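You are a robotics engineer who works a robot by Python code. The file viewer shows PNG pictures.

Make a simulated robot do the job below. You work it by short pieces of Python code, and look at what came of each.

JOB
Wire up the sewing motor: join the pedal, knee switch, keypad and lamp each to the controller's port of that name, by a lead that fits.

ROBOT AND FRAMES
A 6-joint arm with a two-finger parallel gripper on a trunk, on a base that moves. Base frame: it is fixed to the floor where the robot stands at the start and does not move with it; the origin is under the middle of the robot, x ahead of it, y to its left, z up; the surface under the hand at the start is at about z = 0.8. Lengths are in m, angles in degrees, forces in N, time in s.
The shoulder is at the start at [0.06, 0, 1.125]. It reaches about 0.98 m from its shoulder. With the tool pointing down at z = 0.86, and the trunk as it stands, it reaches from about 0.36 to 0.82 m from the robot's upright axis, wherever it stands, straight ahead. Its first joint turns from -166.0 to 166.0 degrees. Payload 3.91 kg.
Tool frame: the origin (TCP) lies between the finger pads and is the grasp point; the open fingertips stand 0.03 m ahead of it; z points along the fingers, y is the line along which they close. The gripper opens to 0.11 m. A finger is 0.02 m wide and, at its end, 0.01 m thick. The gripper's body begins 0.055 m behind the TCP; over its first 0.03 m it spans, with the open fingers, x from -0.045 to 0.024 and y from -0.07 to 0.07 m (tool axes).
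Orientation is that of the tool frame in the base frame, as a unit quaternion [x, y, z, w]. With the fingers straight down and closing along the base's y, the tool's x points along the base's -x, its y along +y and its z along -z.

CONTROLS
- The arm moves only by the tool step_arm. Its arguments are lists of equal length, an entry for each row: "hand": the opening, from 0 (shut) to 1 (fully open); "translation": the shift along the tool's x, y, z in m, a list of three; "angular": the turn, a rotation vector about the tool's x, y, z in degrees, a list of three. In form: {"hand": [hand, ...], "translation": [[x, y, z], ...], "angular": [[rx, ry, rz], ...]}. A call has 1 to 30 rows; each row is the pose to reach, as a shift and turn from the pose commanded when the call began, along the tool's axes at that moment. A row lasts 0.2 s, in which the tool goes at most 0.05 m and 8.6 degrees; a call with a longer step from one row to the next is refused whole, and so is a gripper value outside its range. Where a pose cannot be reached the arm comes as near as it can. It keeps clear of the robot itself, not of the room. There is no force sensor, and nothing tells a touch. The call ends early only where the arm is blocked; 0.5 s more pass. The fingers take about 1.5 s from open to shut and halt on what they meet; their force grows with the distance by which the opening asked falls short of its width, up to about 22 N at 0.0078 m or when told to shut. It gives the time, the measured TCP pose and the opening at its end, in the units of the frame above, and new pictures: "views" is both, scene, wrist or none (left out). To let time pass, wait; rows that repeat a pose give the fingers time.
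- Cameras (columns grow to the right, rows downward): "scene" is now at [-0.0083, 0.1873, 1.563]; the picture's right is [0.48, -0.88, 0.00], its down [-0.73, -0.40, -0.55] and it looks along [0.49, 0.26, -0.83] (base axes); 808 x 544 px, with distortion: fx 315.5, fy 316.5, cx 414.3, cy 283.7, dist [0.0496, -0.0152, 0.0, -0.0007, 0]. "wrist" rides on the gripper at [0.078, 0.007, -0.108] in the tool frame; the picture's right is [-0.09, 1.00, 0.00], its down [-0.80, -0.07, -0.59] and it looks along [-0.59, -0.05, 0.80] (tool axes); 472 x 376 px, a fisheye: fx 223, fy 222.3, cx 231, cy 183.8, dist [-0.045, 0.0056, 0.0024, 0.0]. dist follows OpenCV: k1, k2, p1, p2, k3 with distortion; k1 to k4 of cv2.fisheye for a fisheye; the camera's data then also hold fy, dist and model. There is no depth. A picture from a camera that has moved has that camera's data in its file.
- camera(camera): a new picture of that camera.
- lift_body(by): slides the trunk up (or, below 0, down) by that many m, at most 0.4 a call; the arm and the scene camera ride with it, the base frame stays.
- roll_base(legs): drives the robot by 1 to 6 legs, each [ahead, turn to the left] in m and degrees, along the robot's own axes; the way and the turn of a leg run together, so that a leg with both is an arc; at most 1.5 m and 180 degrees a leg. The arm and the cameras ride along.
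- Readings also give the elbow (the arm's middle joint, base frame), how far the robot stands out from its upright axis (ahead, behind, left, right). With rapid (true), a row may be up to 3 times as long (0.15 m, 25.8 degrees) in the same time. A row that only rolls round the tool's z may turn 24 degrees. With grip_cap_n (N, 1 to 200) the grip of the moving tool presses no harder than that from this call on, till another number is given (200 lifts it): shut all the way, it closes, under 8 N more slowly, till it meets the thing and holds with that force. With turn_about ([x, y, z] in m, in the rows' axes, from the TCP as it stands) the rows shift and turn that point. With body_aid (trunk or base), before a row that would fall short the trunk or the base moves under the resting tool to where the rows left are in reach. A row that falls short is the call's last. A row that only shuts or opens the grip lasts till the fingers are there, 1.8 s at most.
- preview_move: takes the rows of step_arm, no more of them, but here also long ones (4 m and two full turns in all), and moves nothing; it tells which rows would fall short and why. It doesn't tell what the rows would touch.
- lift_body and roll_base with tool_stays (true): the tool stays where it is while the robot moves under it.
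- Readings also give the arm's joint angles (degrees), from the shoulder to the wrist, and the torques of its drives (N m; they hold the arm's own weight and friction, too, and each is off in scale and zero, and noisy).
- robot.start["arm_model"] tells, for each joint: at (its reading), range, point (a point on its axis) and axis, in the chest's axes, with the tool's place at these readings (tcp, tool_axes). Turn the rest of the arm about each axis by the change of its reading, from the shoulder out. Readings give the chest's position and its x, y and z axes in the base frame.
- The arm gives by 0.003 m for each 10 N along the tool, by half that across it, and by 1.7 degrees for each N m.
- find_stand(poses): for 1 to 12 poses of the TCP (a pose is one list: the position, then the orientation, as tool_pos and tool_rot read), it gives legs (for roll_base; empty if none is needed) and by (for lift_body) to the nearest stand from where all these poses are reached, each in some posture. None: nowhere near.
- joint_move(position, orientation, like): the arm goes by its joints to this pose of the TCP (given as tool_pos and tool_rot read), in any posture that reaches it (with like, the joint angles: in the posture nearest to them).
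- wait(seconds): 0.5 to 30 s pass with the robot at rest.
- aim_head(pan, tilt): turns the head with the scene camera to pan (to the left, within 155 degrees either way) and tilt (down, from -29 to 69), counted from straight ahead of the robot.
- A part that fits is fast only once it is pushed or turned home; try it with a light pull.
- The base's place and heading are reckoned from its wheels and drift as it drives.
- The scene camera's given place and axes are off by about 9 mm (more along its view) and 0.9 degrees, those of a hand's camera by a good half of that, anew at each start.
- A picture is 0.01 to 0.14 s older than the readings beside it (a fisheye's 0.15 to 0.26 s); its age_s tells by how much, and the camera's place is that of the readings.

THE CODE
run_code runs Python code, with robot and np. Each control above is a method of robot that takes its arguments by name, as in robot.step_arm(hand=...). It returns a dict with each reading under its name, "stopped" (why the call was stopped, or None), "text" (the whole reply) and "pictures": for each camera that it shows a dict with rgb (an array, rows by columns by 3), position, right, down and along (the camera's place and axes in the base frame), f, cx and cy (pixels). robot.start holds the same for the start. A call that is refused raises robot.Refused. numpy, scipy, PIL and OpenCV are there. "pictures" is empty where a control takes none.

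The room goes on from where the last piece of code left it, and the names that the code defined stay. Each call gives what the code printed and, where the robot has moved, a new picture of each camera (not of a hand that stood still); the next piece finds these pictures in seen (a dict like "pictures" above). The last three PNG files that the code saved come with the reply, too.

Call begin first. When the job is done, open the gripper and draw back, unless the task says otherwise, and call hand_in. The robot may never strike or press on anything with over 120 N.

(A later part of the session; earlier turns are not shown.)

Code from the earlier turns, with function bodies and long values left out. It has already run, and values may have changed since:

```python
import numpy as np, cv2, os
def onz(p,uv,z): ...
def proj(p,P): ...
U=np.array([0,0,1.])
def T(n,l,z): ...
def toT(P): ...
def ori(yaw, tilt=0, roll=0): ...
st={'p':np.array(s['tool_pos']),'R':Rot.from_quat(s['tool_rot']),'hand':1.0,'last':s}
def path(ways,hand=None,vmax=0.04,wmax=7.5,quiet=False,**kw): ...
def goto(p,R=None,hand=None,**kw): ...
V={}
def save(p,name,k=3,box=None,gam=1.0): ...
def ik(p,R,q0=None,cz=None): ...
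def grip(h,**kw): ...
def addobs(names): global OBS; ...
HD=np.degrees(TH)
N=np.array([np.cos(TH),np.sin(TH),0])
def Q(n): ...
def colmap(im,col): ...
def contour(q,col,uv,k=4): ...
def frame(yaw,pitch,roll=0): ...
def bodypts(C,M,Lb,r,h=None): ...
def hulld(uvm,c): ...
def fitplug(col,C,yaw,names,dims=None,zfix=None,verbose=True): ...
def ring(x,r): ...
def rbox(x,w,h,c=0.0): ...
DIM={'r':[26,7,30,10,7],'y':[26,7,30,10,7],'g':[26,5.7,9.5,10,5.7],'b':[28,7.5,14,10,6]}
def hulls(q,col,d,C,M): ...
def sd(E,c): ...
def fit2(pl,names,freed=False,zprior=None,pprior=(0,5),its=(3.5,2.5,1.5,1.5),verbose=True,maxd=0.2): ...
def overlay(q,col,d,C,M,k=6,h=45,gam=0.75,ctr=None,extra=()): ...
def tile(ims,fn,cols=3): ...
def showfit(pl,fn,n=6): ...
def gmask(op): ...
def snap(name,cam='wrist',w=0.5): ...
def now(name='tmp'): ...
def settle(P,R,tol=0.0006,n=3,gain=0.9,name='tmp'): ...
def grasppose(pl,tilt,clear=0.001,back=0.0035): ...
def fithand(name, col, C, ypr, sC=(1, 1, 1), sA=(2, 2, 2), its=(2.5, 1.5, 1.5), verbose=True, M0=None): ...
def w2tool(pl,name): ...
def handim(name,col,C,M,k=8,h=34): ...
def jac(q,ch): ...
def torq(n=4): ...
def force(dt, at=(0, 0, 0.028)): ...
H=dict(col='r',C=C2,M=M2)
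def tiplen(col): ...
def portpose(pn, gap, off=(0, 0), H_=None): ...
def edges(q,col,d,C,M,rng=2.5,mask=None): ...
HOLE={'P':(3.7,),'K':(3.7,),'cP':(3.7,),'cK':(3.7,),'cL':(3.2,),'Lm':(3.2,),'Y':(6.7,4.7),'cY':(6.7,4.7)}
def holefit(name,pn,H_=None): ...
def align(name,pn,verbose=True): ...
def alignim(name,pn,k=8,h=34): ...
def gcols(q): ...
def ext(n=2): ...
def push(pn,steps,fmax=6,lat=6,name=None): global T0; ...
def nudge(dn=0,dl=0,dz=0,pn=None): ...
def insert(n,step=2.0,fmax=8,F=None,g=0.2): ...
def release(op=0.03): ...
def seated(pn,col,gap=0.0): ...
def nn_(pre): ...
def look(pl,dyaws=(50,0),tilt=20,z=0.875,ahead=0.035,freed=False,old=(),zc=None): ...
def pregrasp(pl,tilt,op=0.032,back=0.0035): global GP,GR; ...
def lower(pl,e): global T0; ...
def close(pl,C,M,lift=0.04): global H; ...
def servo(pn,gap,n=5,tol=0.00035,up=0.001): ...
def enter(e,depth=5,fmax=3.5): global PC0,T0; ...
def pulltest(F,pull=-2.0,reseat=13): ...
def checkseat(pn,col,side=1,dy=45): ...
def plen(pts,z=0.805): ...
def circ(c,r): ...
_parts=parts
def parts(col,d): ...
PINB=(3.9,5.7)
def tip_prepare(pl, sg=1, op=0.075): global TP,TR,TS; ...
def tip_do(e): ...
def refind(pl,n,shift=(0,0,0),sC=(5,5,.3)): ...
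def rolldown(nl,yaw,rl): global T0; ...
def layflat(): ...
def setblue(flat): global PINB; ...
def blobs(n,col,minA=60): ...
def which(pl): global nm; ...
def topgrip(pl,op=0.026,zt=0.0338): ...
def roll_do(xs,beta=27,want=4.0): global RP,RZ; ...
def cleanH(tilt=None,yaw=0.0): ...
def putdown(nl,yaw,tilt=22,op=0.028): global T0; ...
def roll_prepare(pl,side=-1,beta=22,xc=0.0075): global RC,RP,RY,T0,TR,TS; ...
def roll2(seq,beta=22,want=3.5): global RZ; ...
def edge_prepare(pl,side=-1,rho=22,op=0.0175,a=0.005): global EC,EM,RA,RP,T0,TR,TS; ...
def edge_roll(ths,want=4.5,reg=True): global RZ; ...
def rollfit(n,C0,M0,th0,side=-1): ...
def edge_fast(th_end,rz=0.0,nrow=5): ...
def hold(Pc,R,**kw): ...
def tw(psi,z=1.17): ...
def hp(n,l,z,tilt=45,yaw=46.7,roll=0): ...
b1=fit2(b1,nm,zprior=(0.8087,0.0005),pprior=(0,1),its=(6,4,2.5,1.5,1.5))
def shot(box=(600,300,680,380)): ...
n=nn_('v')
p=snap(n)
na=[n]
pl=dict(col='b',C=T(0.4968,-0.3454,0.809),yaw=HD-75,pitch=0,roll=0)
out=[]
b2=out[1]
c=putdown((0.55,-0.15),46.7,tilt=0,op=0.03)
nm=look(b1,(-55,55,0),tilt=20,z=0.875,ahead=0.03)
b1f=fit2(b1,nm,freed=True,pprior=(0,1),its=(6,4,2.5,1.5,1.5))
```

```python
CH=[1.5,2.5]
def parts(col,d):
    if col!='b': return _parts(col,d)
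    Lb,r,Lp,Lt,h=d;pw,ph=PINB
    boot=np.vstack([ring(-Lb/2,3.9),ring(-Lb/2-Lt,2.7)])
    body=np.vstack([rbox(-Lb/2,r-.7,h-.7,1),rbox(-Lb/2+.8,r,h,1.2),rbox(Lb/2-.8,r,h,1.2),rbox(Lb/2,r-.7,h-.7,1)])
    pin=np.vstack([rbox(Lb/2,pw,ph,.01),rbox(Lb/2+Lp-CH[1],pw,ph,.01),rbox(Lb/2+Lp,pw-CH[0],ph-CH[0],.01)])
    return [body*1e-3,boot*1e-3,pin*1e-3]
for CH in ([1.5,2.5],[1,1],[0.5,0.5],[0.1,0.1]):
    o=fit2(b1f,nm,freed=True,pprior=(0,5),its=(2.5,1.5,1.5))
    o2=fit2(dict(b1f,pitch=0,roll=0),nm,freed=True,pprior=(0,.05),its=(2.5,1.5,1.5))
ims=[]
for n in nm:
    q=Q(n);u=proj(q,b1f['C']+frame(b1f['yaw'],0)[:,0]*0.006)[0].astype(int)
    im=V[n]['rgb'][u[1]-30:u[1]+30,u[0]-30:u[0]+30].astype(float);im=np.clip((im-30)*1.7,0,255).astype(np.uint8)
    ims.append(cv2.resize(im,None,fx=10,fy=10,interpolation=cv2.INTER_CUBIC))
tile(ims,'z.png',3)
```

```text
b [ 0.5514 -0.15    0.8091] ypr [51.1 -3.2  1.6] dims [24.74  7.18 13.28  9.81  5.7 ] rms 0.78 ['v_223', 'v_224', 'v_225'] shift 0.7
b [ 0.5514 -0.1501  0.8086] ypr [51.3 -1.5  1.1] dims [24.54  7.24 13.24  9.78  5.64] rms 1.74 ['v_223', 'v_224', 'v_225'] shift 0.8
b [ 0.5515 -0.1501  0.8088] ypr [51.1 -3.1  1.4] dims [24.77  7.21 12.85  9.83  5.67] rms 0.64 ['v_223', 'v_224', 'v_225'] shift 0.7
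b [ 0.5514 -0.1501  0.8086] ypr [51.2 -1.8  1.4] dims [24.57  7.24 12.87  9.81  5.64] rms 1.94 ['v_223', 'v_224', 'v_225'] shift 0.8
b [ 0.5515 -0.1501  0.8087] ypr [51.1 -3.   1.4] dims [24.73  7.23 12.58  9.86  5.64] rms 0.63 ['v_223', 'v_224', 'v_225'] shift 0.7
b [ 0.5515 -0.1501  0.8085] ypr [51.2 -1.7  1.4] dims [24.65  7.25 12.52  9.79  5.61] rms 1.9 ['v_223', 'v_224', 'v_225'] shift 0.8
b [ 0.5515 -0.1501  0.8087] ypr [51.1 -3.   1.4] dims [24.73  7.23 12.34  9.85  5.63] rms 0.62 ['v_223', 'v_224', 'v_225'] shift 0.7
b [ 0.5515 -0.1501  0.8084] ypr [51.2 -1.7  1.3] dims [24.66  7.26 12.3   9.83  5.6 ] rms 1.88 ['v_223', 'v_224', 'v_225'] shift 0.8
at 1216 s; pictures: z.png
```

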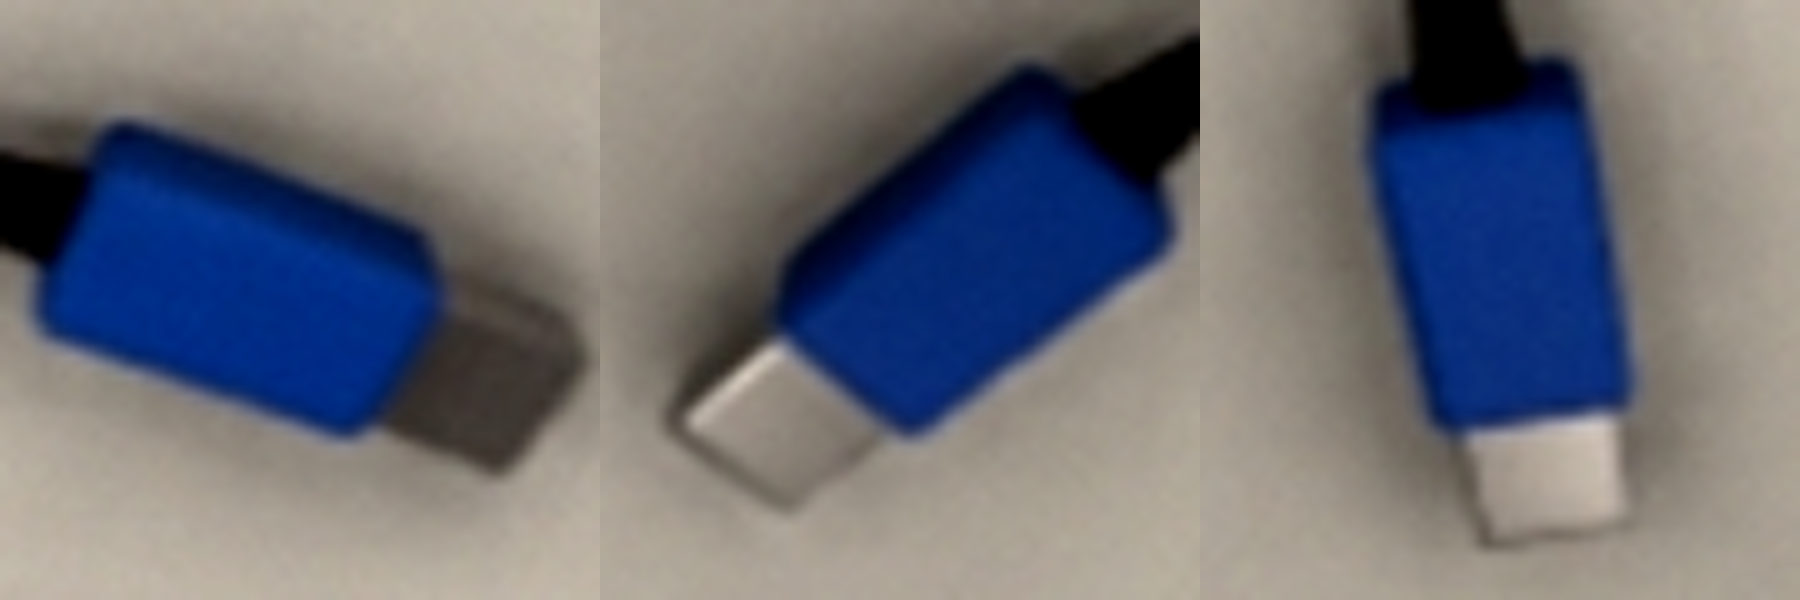

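```python
CH=[0.5,0.5]
def setblue(flat):
    global PINB
    DIM['b']=[24.7,7.2,12.6,9.85,5.68] if flat else [24.7,5.68,12.6,9.85,7.2];PINB=(5.7,3.9) if flat else (3.9,5.7)
setblue(1)
print(frame(0,-3)[:,0]); print(HOLE)
b1=fit2(b1f,nm,pprior=(0,3),its=(2.5,1.5,1.5))
b1['roll']=0
n,C,M,e=pregrasp(b1,22,op=0.032)
n,C,M=lower(b1,e)
tile([handim(n,'b',C,M,8)],'z.png',1)
```

```text
[ 0.9986  0.     -0.0523]
{'P': (3.7,), 'K': (3.7,), 'cP': (3.7,), 'cK': (3.7,), 'cL': (3.2,), 'Lm': (3.2,), 'Y': (6.7, 4.7), 'cY': (6.7, 4.7)}
b [ 0.5515 -0.1501  0.8088] ypr [51.1 -3.   1.5] dims [24.7   7.2  12.6   9.85  5.68] rms 0.63 ['v_223', 'v_224', 'v_225'] shift 0.7
predicted [ 4.4  0.6 39.7]
inhand g_226 C [ 5.1  0.4 40.2] axis yaw -0.2 tilt 25.3 delta [-0.37 -0.21 -0.72 -0.05 -0.27 -0.55] n [63, 12, 22] rms 0.71
correction [-1.3  0.3 -0.3]
  z 0.8333 [ 0.1 -0.1 -0.1]
  z 0.8326 [0.1 0.  0.1]
  z 0.8319 [ 0.1 -0.  -0. ]
  z 0.8312 [-0.1  0.   0.3]
  z 0.8305 [ 0.1 -0.1 -0.1]
  z 0.8298 [ 0.6  1.7 -2.8]
predicted [-1.7 -0.7 25.6]
inhand g_227 C [-1.1 -0.9 25.7] axis yaw -0.2 tilt 25.2 delta [-0.48 -0.26 -0.29 -0.11 -0.02  0.09] n [65, 10, 21] rms 0.73
at 1231 s; pictures: scene, wrist, z.png
```

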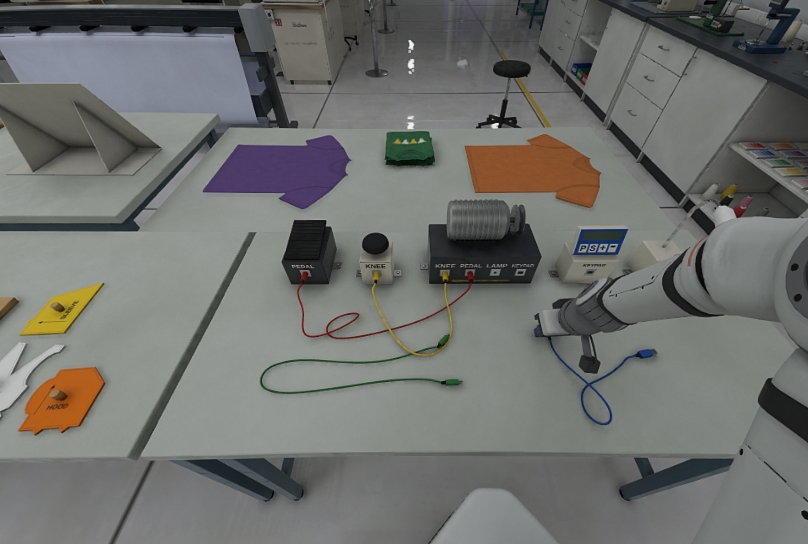

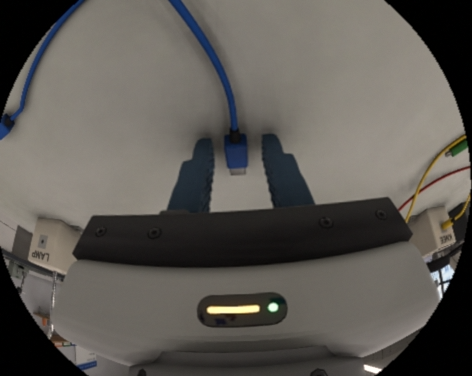

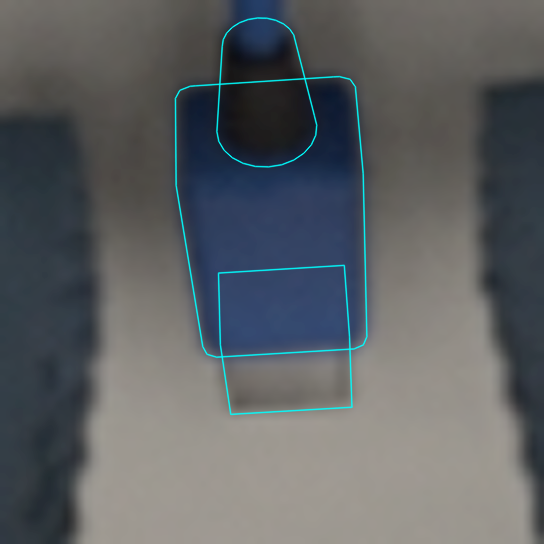

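```python
ims=close(b1,C,M)
t=np.degrees(np.arctan2(H['M'][2,0],-H['M'][0,0]));print(t);cleanH(t,0)
q=None
W=[hp(0.53,-0.17,0.92,20),hp(0.50,-0.21,1.05,15),hp(0.50,-0.23,1.16,15),hp(0.49,-0.16,1.12,15),hp(0.52,-0.11,1.02,15),hp(0.58,-0.115,0.92,20)]
for w in W: q,e=ik(*w,q);print(q,e)
path(W,vmax=0.015)
tile(ims,'z.png',2)
```

```text
opening 0.0136
inhand g_228 C [-1.3 -0.  25.8] axis yaw -0.1 tilt 25.3 delta [ 0.21 -0.   -0.06  0.1  -0.08 -0.19] n [10, 10, 21] rms 0.54
opening 0.0136
inhand g_229 C [-1.4 -0.1 25.9] axis yaw -0.1 tilt 24.9 delta [ 0.18 -0.06 -0.01  0.01  0.39  0.02] n [11, 11, 21] rms 0.78
24.868976842645935
[-30.  13.   0. 119.  12.  29. -27.] 0.0
[-24.   5.   0. 106.   7.  55. -26.] 0.0
[-22.   4.   0.  90.   7.  72. -26.] 0.0
[-30.  -0.   0. 102.   5.  65. -18.] 0.0
[-38.   5.   0. 111.   3.  49. -11.] 0.0
[-38.  18.   0. 113.   6.  30. -13.] 0.0
t 1244.9 T [ 0.5701 -0.1139  0.9451] err mm [0.3 1.  1.2] rot [ 0.06 -0.22 -0.02] open 0.0136 J [-38.0, 17.5, 0.0, 112.5, 6.2, 30.2, -13.6] stop None
at 1245 s; pictures: scene, wrist, z.png
```

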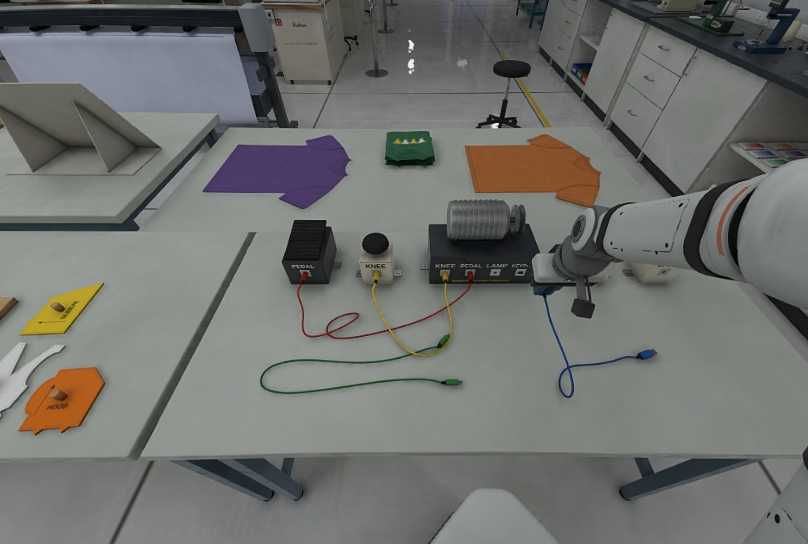

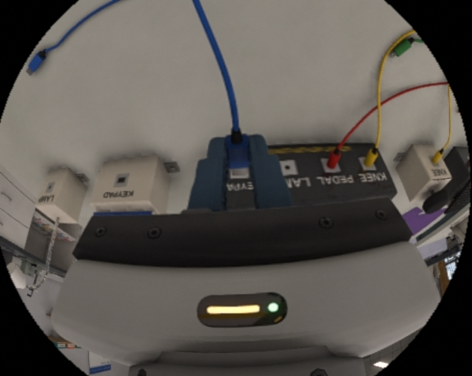

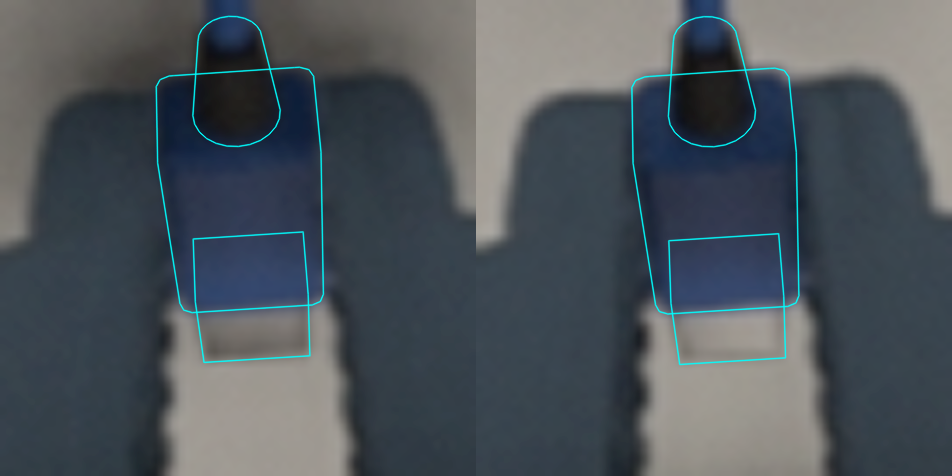

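```python
CUR='cY';P,R=portpose(CUR,0.03)
path([(P+U*0.02-N*0.01,R),(P,R)],vmax=0.012)
n,e=servo(CUR,0.012,up=0.001)
C,M=fithand(n,'b',H['C'],H['M'],(.5,.5,.3),(2,1.5,2))
tile([alignim(n,CUR)],'z.png',1)
```

```text
t 1247.2 T [ 0.637  -0.1131  0.868 ] err mm [ 1.9  2.1 -0.3] rot [ 0.03 -0.06  0.11] open 0.0136 J [-38.8, 30.5, 0.0, 107.0, 10.8, 18.1, -17.5] stop None
h_230 hole - tip (n,l,z) mm [28.51 -0.7  -0.03] hole vs map [0.1  1.58 0.15] axis deg [0.13 0.1 ] rms 4.8 608
h_230 hole - tip (n,l,z) mm [11.66  0.95 -1.31] hole vs map [0.01 0.49 0.01] axis deg [0.09 0.07] rms 3.1 384
h_230 hole - tip (n,l,z) mm [11.89 -0.03 -1.14] hole vs map [-0.03  0.17 -0.05] axis deg [0.09 0.11] rms 3.4 395
inhand h_230 C [-1.4 -0.  26. ] axis yaw -0.2 tilt 25.3 delta [-0.01  0.04 -0.05 -0.21 -0.42 -0.63] n [9, 12, 21] rms 1.0
at 1250 s; pictures: scene, wrist, z.png
```

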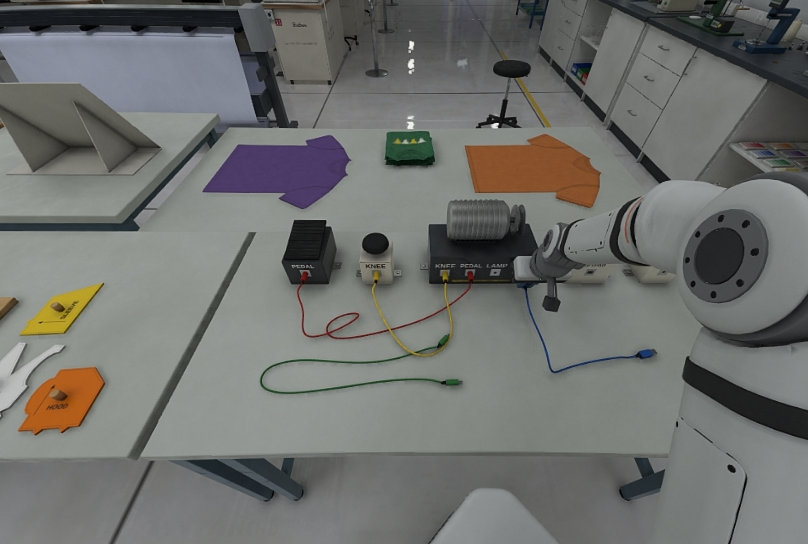

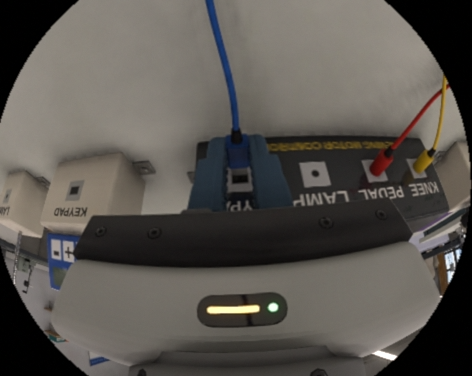

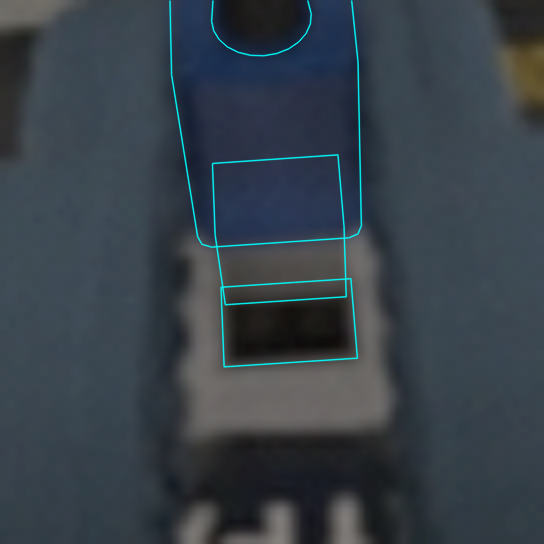

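```python
F=enter(e,depth=5,fmax=3.5)
n=nn_('h');snap(n);tile([alignim(n,CUR)],'z.png',1)
```

```text
cmd [6.9 0.  0. ] tip-port [-5.4  0.2  2.5] F [ 0.  -0.   0.1]
cmd [9.9 0.  0. ] tip-port [-2.1  0.8  1.4] F [-0.1 -0.1  0.1]
cmd [11.1  0.   0. ] tip-port [-0.6  0.5  2.3] F [ 0.1 -0.  -0.1]
cmd [12.4  0.   0. ] tip-port [-0.   1.6  0.5] F [-0.   0.   0.3]
cmd [13.6  0.   0. ] tip-port [0.7 0.1 1.1] F [ 1.6 -0.2  1.8]
cmd [14.9  0.  -0.4] tip-port [1.5 0.1 1.1] F [ 2.7 -0.2  0.4]
cmd [16.1  0.  -0.4] tip-port [2.8 0.4 1.5] F [ 4.  -0.2 -0.1]
at 1264 s; pictures: scene, wrist, z.png
```

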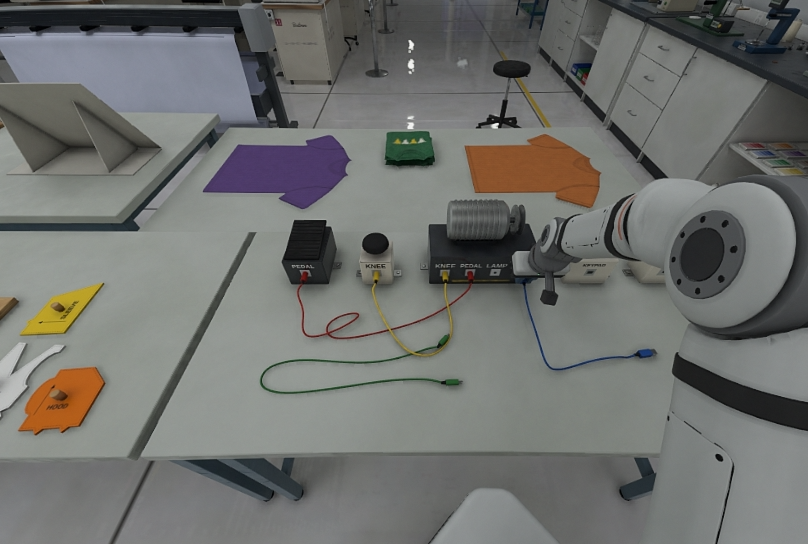

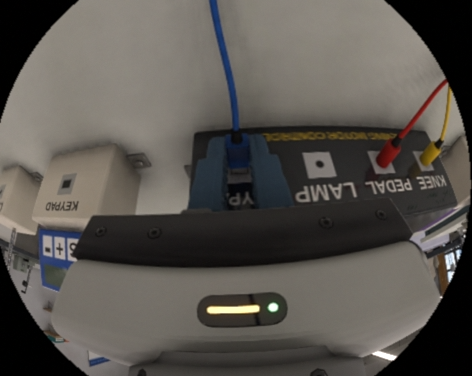

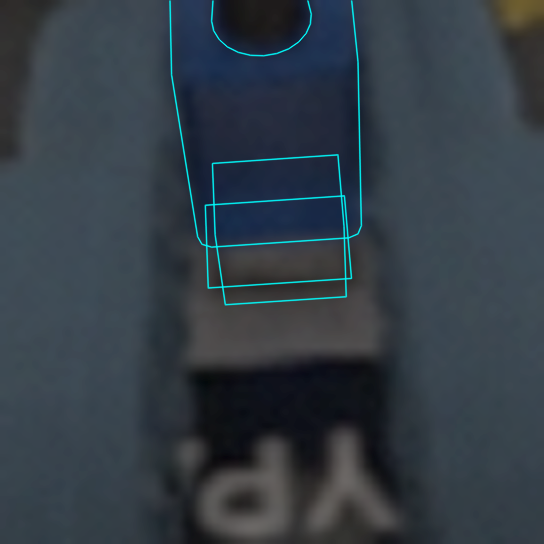

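```python
C,M=fithand(n,'b',H['C'],H['M'],(1,.5,1),(2,4,2),its=(3.5,2.5,1.5,1.5))
def crop(n,box=(208,108,268,208),k=8,g=(20,1.9)):
    im=V[n]['rgb'][box[1]:box[3],box[0]:box[2]].astype(float);im=np.clip((im-g[0])*g[1],0,255).astype(np.uint8);return cv2.resize(im,None,fx=k,fy=k,interpolation=cv2.INTER_CUBIC)
tile([crop('h_230'),crop(n)],'z.png',2)
```

```text
inhand h_231 C [-1.  -0.4 26.1] axis yaw -1.1 tilt 26.0 delta [-0.35 -0.33 -0.38 -1.07 -1.08  0.68] n [0, 6, 17] rms 0.34
at 1264 s; pictures: z.png
```

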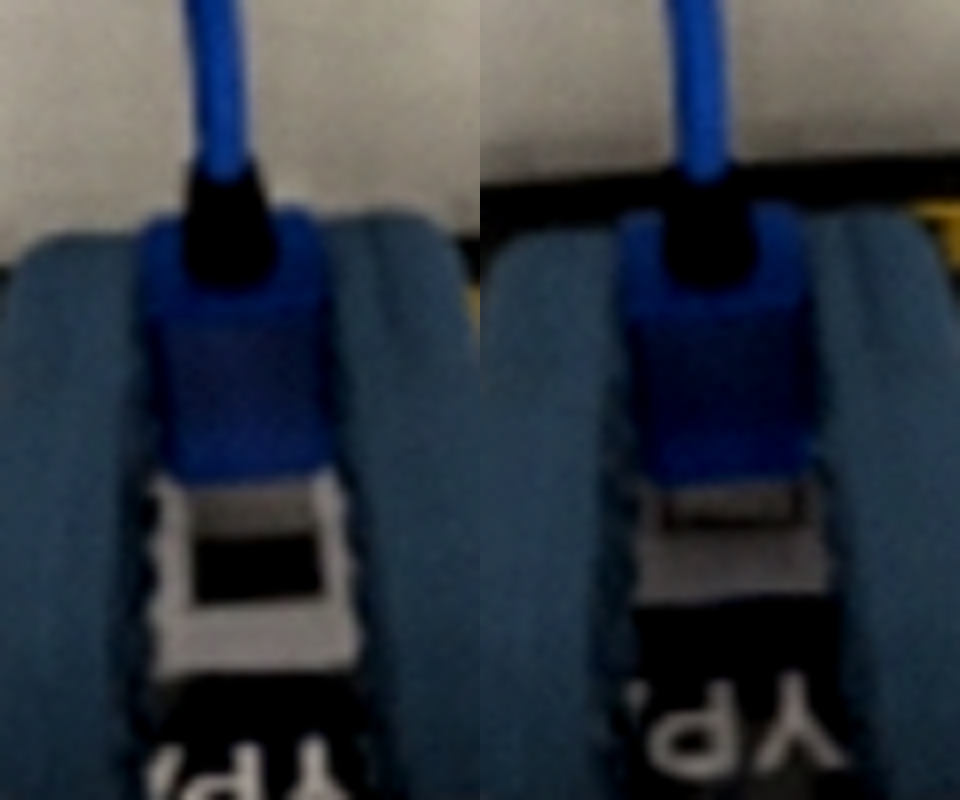

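```python
F=insert(8,1.0,10,F)
n2=nn_('h');snap(n2);tile([crop(n),crop(n2)],'z.png',2)
```

```text
cmd [17.1  0.  -0.4] tip-port [2.8 0.4 1.5] F [ 4.  -0.1 -0.1]
cmd [18.1  0.  -0.4] tip-port [4.8 0.2 1.5] F [ 3.1 -0.3 -0.2]
cmd [19.1  0.  -0.4] tip-port [ 5.1 -0.2  1.7] F [ 4.3 -0.2 -0.4]
cmd [20.1  0.  -0.4] tip-port [5.3 0.2 1.1] F [ 6.1 -0.2 -0.4]
cmd [21.1  0.  -0.4] tip-port [5.4 0.9 0.8] F [ 7.6 -0.2 -0.5]
cmd [22.1  0.  -0.3] tip-port [5.8 0.8 0.9] F [ 8.4 -0.2 -0.5]
cmd [23.1  0.  -0.3] tip-port [7.  1.1 1.2] F [10.5 -0.2 -0.5]
at 1274 s; pictures: scene, wrist, z.png
```

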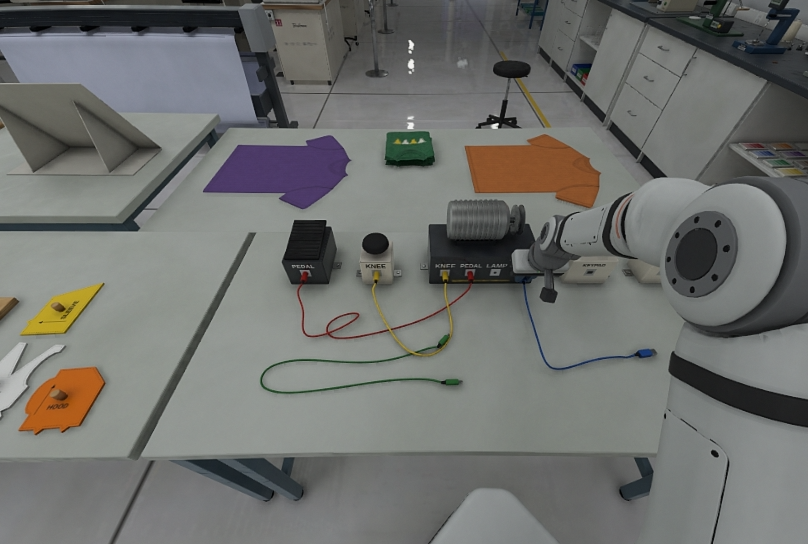

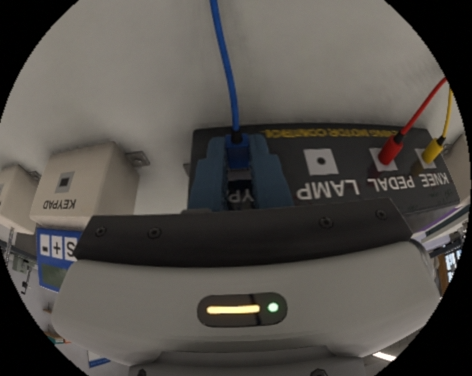

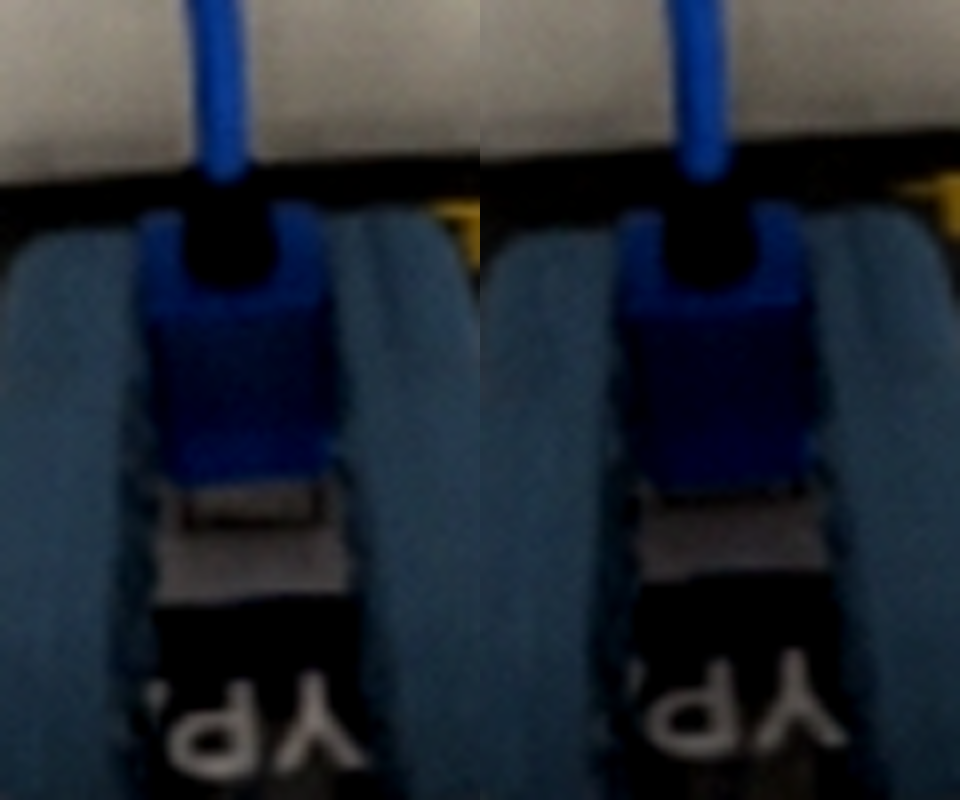

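```python
F=insert(10,1.0,18,F)
n3=nn_('h');snap(n3);tile([crop(n2),crop(n3)],'z.png',2)
```

```text
cmd [24.1  0.  -0.2] tip-port [7.7 0.7 0.6] F [12.3 -0.2 -0.9]
cmd [25.1  0.  -0. ] tip-port [ 8.3 -0.3  1. ] F [ 9.4 -0.1  1.4]
cmd [26.1  0.  -0.3] tip-port [11.2  0.6  1. ] F [9.2 1.3 1.5]
cmd [27.1 -0.3 -0.6] tip-port [11.8  0.7  1. ] F [ 9.5 -0.1  1.6]
cmd [28.1 -0.3 -1. ] tip-port [11.9  0.8  1. ] F [11.3 -0.2 -0.2]
cmd [29.1 -0.3 -1. ] tip-port [11.9  0.8  1. ] F [13.9 -0.2 -0.5]
cmd [30.1 -0.3 -1. ] tip-port [10.5  0.5  1.6] F [16.5 -0.2 -0.8]
cmd [31.1 -0.3 -0.8] tip-port [10.7  0.4  1.4] F [18.8 -0.1 -1. ]
at 1286 s; pictures: scene, wrist, z.png
```

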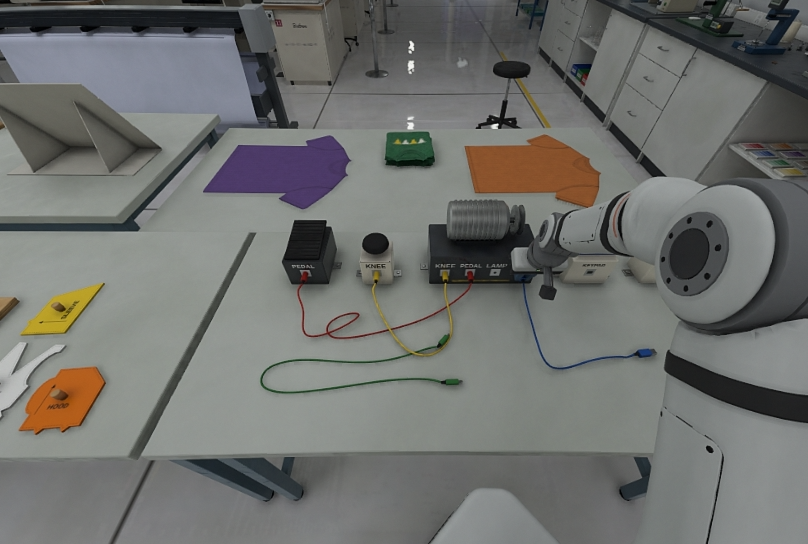

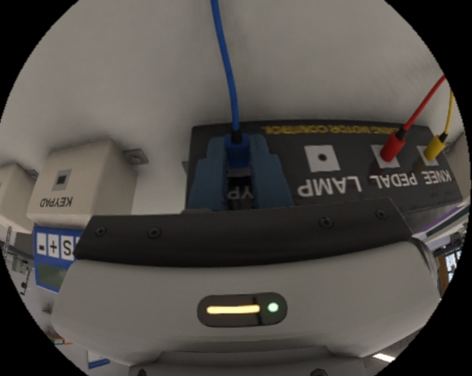

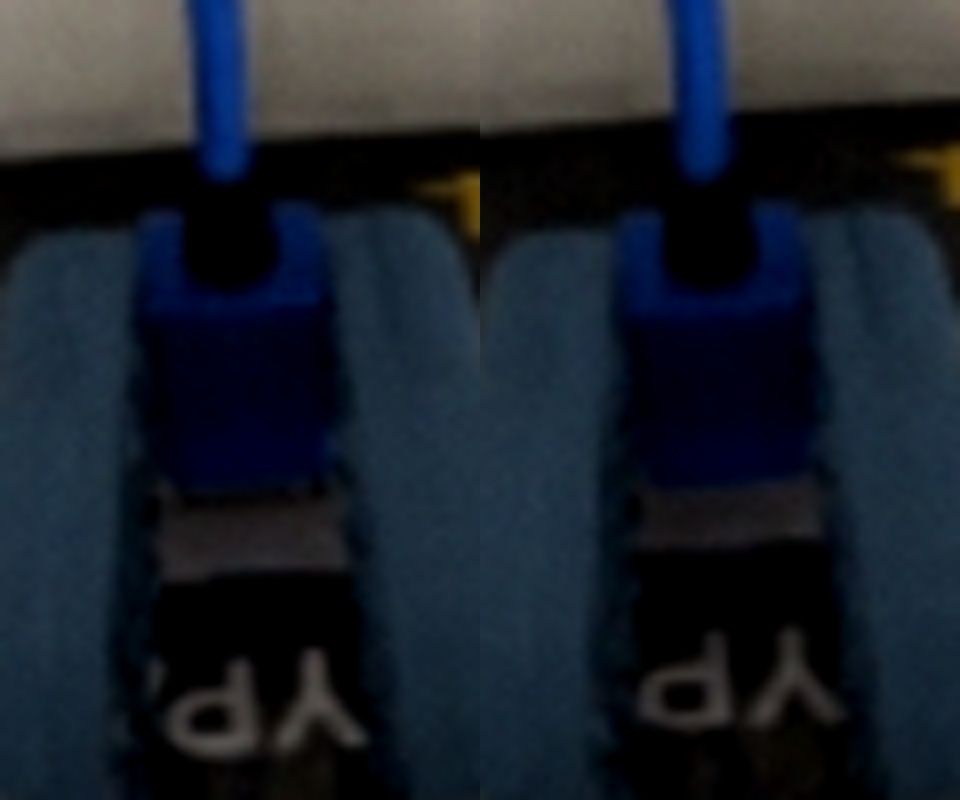

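```python
F=pulltest(F)
release()
tile(checkseat('cY','b',side=1),'z.png',2)
```

```text
cmd [28.1 -0.3 -0.6] tip-port [10.6  0.1  1.4] F [11.4 -0.2 -0.1]
cmd [25.1 -0.3 -0.6] tip-port [11.1  0.1  1.2] F [ 3.7 -0.1  0.3]
cmd [23.4 -0.3 -0.6] tip-port [11.   0.1  2.3] F [-2.2 -0.2 -0.4]
cmd [26.4 -0.3 -0.6] tip-port [10.9 -0.1  1.3] F [ 4.3  0.  -1.6]
cmd [29.3 -0.3 -0.6] tip-port [10.7  0.5  1.1] F [12.1 -0.  -1.9]
cmd [30.  -0.3 -0.6] tip-port [10.4  0.2  1. ] F [14.9 -0.1 -2.3]
cmd [25.8 -0.3 -0.6] tip-port [10.7  0.6  1. ] F [ 4.7  2.1 -1.4]
t 1299.9 T [ 0.6484 -0.1148  0.9201] err mm [0.9 0.7 1.7] rot [ 0.    0.1  -0.05] open 0.0297 J [-39.0, 27.4, 0.0, 102.5, 7.3, 25.8, -13.5] stop None
at 1303 s; pictures: scene, wrist, z.png
```

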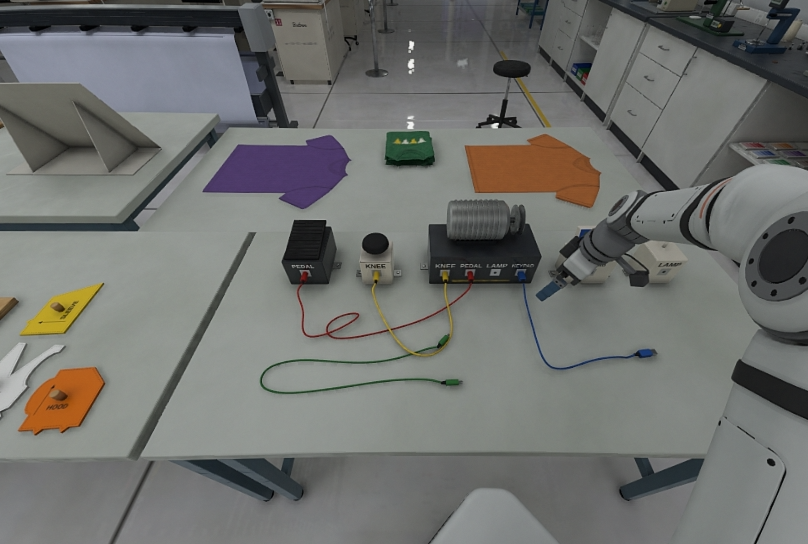

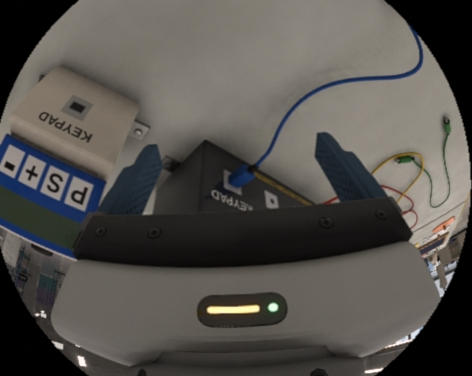

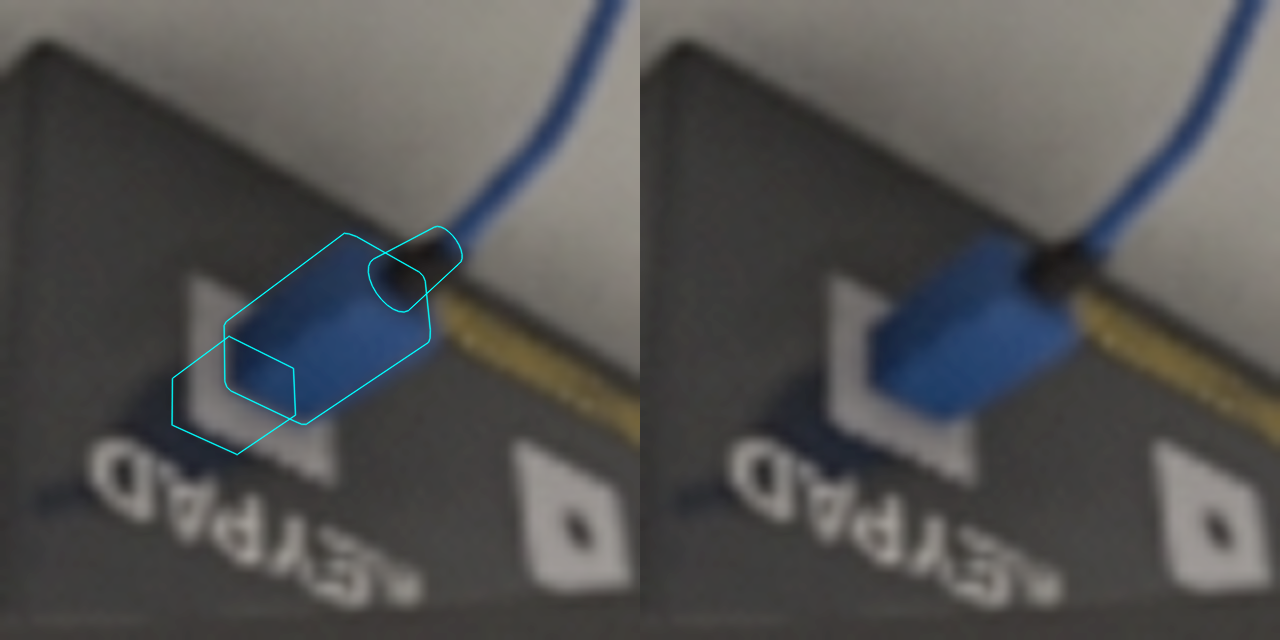

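```python
goto(T(0.56,-0.25,0.92),ori(30,15),quiet=True)
b2['pitch']=-2.5;b2['roll']=0
nm=look(b2,(55,0),tilt=20,z=0.875,ahead=0.03)
b2=fit2(b2,nm,pprior=(-1,3),its=(6,4,2.5,1.5,1.5));showfit(b2,'z1.png');b2['roll']=0
n,C,M,e=pregrasp(b2,22,op=0.032)
n,C,M=lower(b2,e)
tile([handim(n,'b',C,M,8)],'z.png',1)
```

```text
b [ 0.4971 -0.3438  0.808 ] ypr [-34.7  -2.4   0.4] dims [24.7   7.22 12.6   9.85  5.68] rms 0.84 ['v_235', 'v_236'] shift 0.5
predicted [ 3.3 -2.2 42.1]
inhand g_237 C [ 4.6 -1.6 41.4] axis yaw -0.5 tilt 24.1 delta [-1.42  0.66  0.08 -0.48  0.3   0.12] n [62, 12, 22] rms 0.7
correction [-1.6  0.1 -0.3]
  z 0.8332 [0.  0.1 0.1]
  z 0.8325 [ 0.1 -0.1 -0.2]
  z 0.8318 [-0.  -0.   0.1]
  z 0.8311 [ 0.2 -0.  -1.1]
  z 0.8304 [-0.5 -0.1 -0.7]
  z 0.8297 [ 0.1 -2.2 -2.9]
predicted [-3.1  0.6 26.5]
inhand g_238 C [-2.7  0.5 26.3] axis yaw -1.0 tilt 24.2 delta [-0.4  -0.16 -0.01 -0.95  0.12  0.15] n [64, 11, 22] rms 0.79
at 1325 s; pictures: scene, wrist, z1.png, z.png
```

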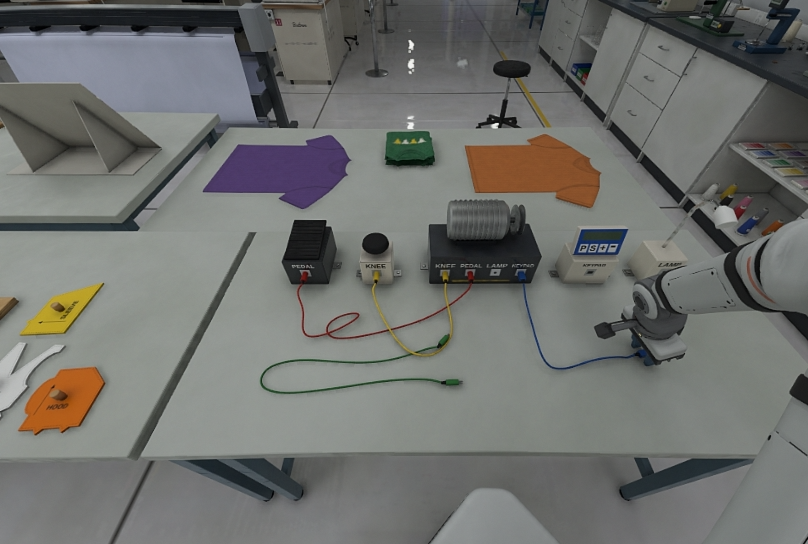

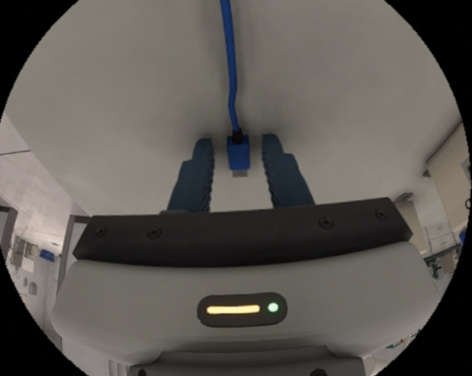

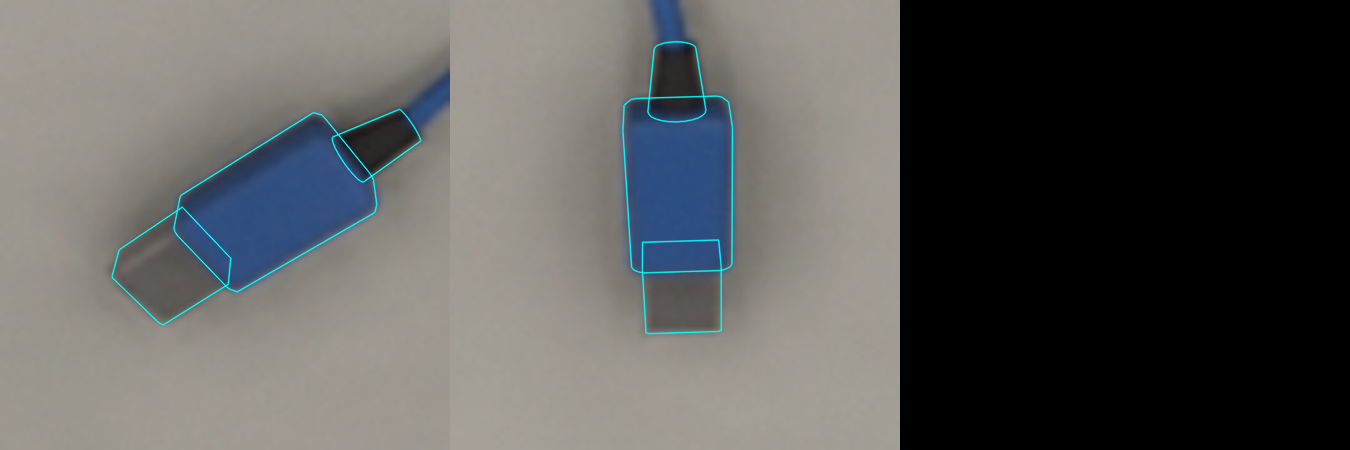

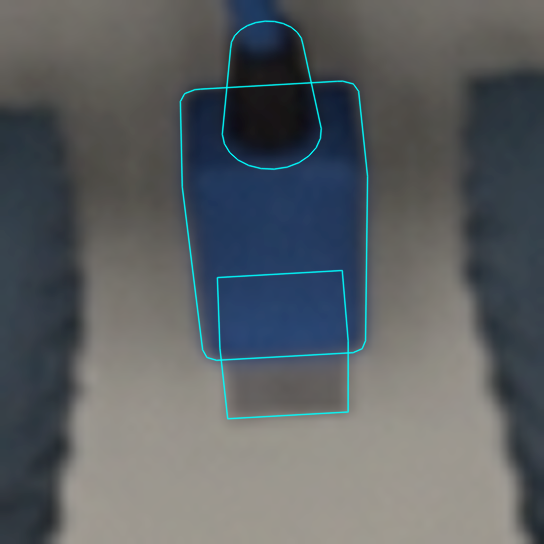

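```python
ims=close(b2,C,M)
t=np.degrees(np.arctan2(H['M'][2,0],-H['M'][0,0]));print(t);cleanH(t,0)
CUR='Y';P,R=portpose(CUR,0.03)
path([hp(0.54,-0.325,0.86,22,0),hp(0.59,-0.30,0.86,23,35),(P,R)],vmax=0.012)
n,e=servo(CUR,0.012,up=0.0005)
C,M=fithand(n,'b',H['C'],H['M'],(.5,.5,.3),(2,1.5,2))
tile(ims,'z1.png',2);tile([alignim(n,CUR)],'z.png',1)
```

```text
opening 0.0142
inhand g_239 C [-2.5  0.1 26.8] axis yaw 0.1 tilt 23.2 delta [ 0.    0.1  -0.46  1.05  1.02  2.12] n [11, 10, 22] rms 0.74
opening 0.0142
inhand g_240 C [-2.6  0.1 27. ] axis yaw 0.0 tilt 23.2 delta [ 0.17  0.   -0.18 -0.07 -0.01 -0.84] n [11, 11, 22] rms 0.77
23.175084788506112
t 1331.5 T [ 0.6336 -0.2871  0.8709] err mm [-0.2  2.2  1.4] rot [ 0.03 -0.07 -0.08] open 0.0142 J [-21.3, 36.0, 0.0, 95.6, 20.5, 28.8, -41.7] stop None
h_241 hole - tip (n,l,z) mm [28.94 -1.4  -0.61] hole vs map [0.03 0.58 0.04] axis deg [-0.06 -0.11] rms 2.5 652
h_241 hole - tip (n,l,z) mm [11.9   0.45 -0.77] hole vs map [-0.02  0.83 -0.04] axis deg [-0.11  0.09] rms 2.7 430
h_241 hole - tip (n,l,z) mm [11.94  0.46 -0.75] hole vs map [0.03 0.85 0.03] axis deg [-0.11  0.09] rms 2.8 428
h_241 hole - tip (n,l,z) mm [11.91  0.35 -0.75] hole vs map [-0.01  0.74 -0.02] axis deg [-0.1   0.09] rms 2.8 430
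h_241 hole - tip (n,l,z) mm [11.92  0.43 -0.73] hole vs map [-0.02  0.8  -0.05] axis deg [-0.11  0.02] rms 2.6 432
inhand h_241 C [-2.7  0.1 27.1] axis yaw -0.3 tilt 22.5 delta [ 0.1  -0.04 -0.07 -0.27  0.63  1.56] n [8, 12, 21] rms 0.66
at 1336 s; pictures: scene, wrist, z1.png, z.png
```

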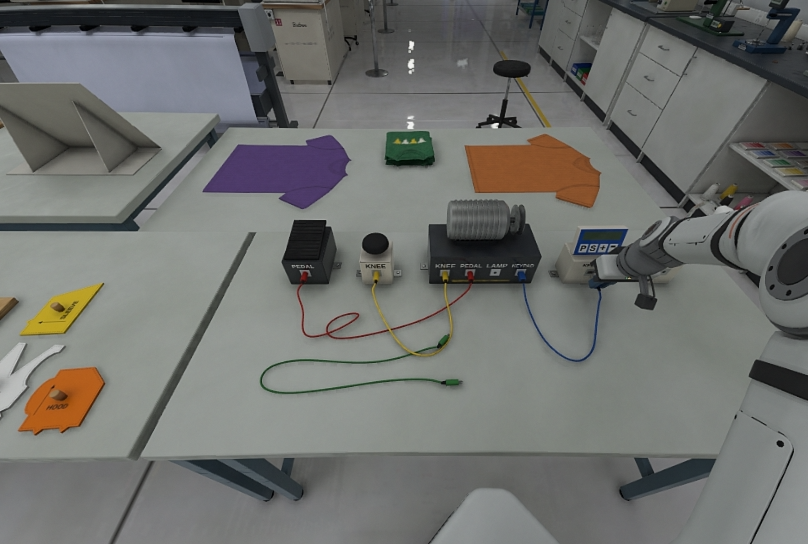

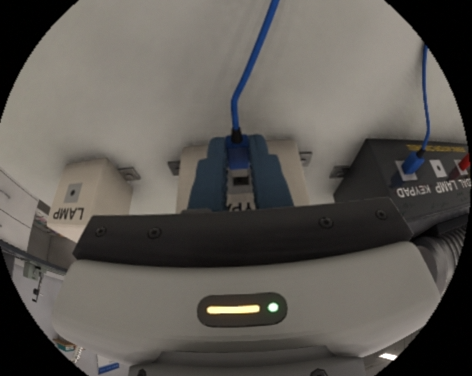

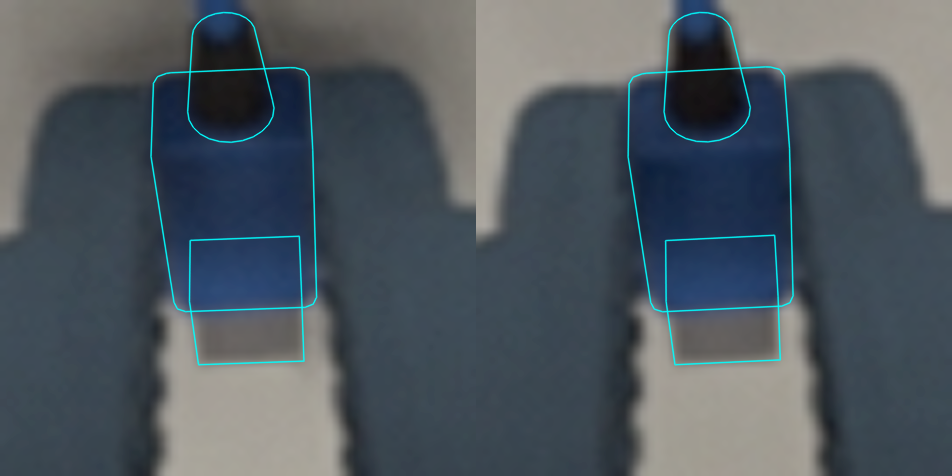

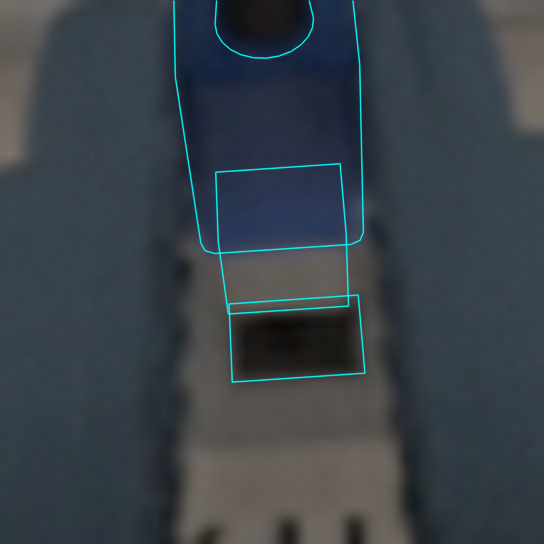

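```python
F=enter(e,depth=5,fmax=3.5)
n=nn_('h');snap(n);tile([crop(n)],'z.png',1)
```

```text
cmd [ 6.9 -0.   0. ] tip-port [-5.4  1.2  0.9] F [-0.1 -0.   0.1]
cmd [ 9.9 -0.   0. ] tip-port [-2.3  0.7 -0.5] F [-0.1 -0.1  0.3]
cmd [11.2  0.   0. ] tip-port [-1.6  0.4  1. ] F [-0.1 -0.1  0.2]
cmd [12.4  0.   0. ] tip-port [-0.6  0.4  1. ] F [-0.1 -0.2  0.1]
cmd [13.7  0.   0. ] tip-port [0.9 0.1 0.2] F [ 0.1 -0.   0.6]
cmd [14.9  0.  -0.2] tip-port [ 2.3  0.2 -0.6] F [ 2.6 -0.8 -0.5]
cmd [16.2  0.2 -0.2] tip-port [3.3 1.6 0.8] F [ 4.  -0.9 -0.3]
at 1349 s; pictures: scene, wrist, z.png
```

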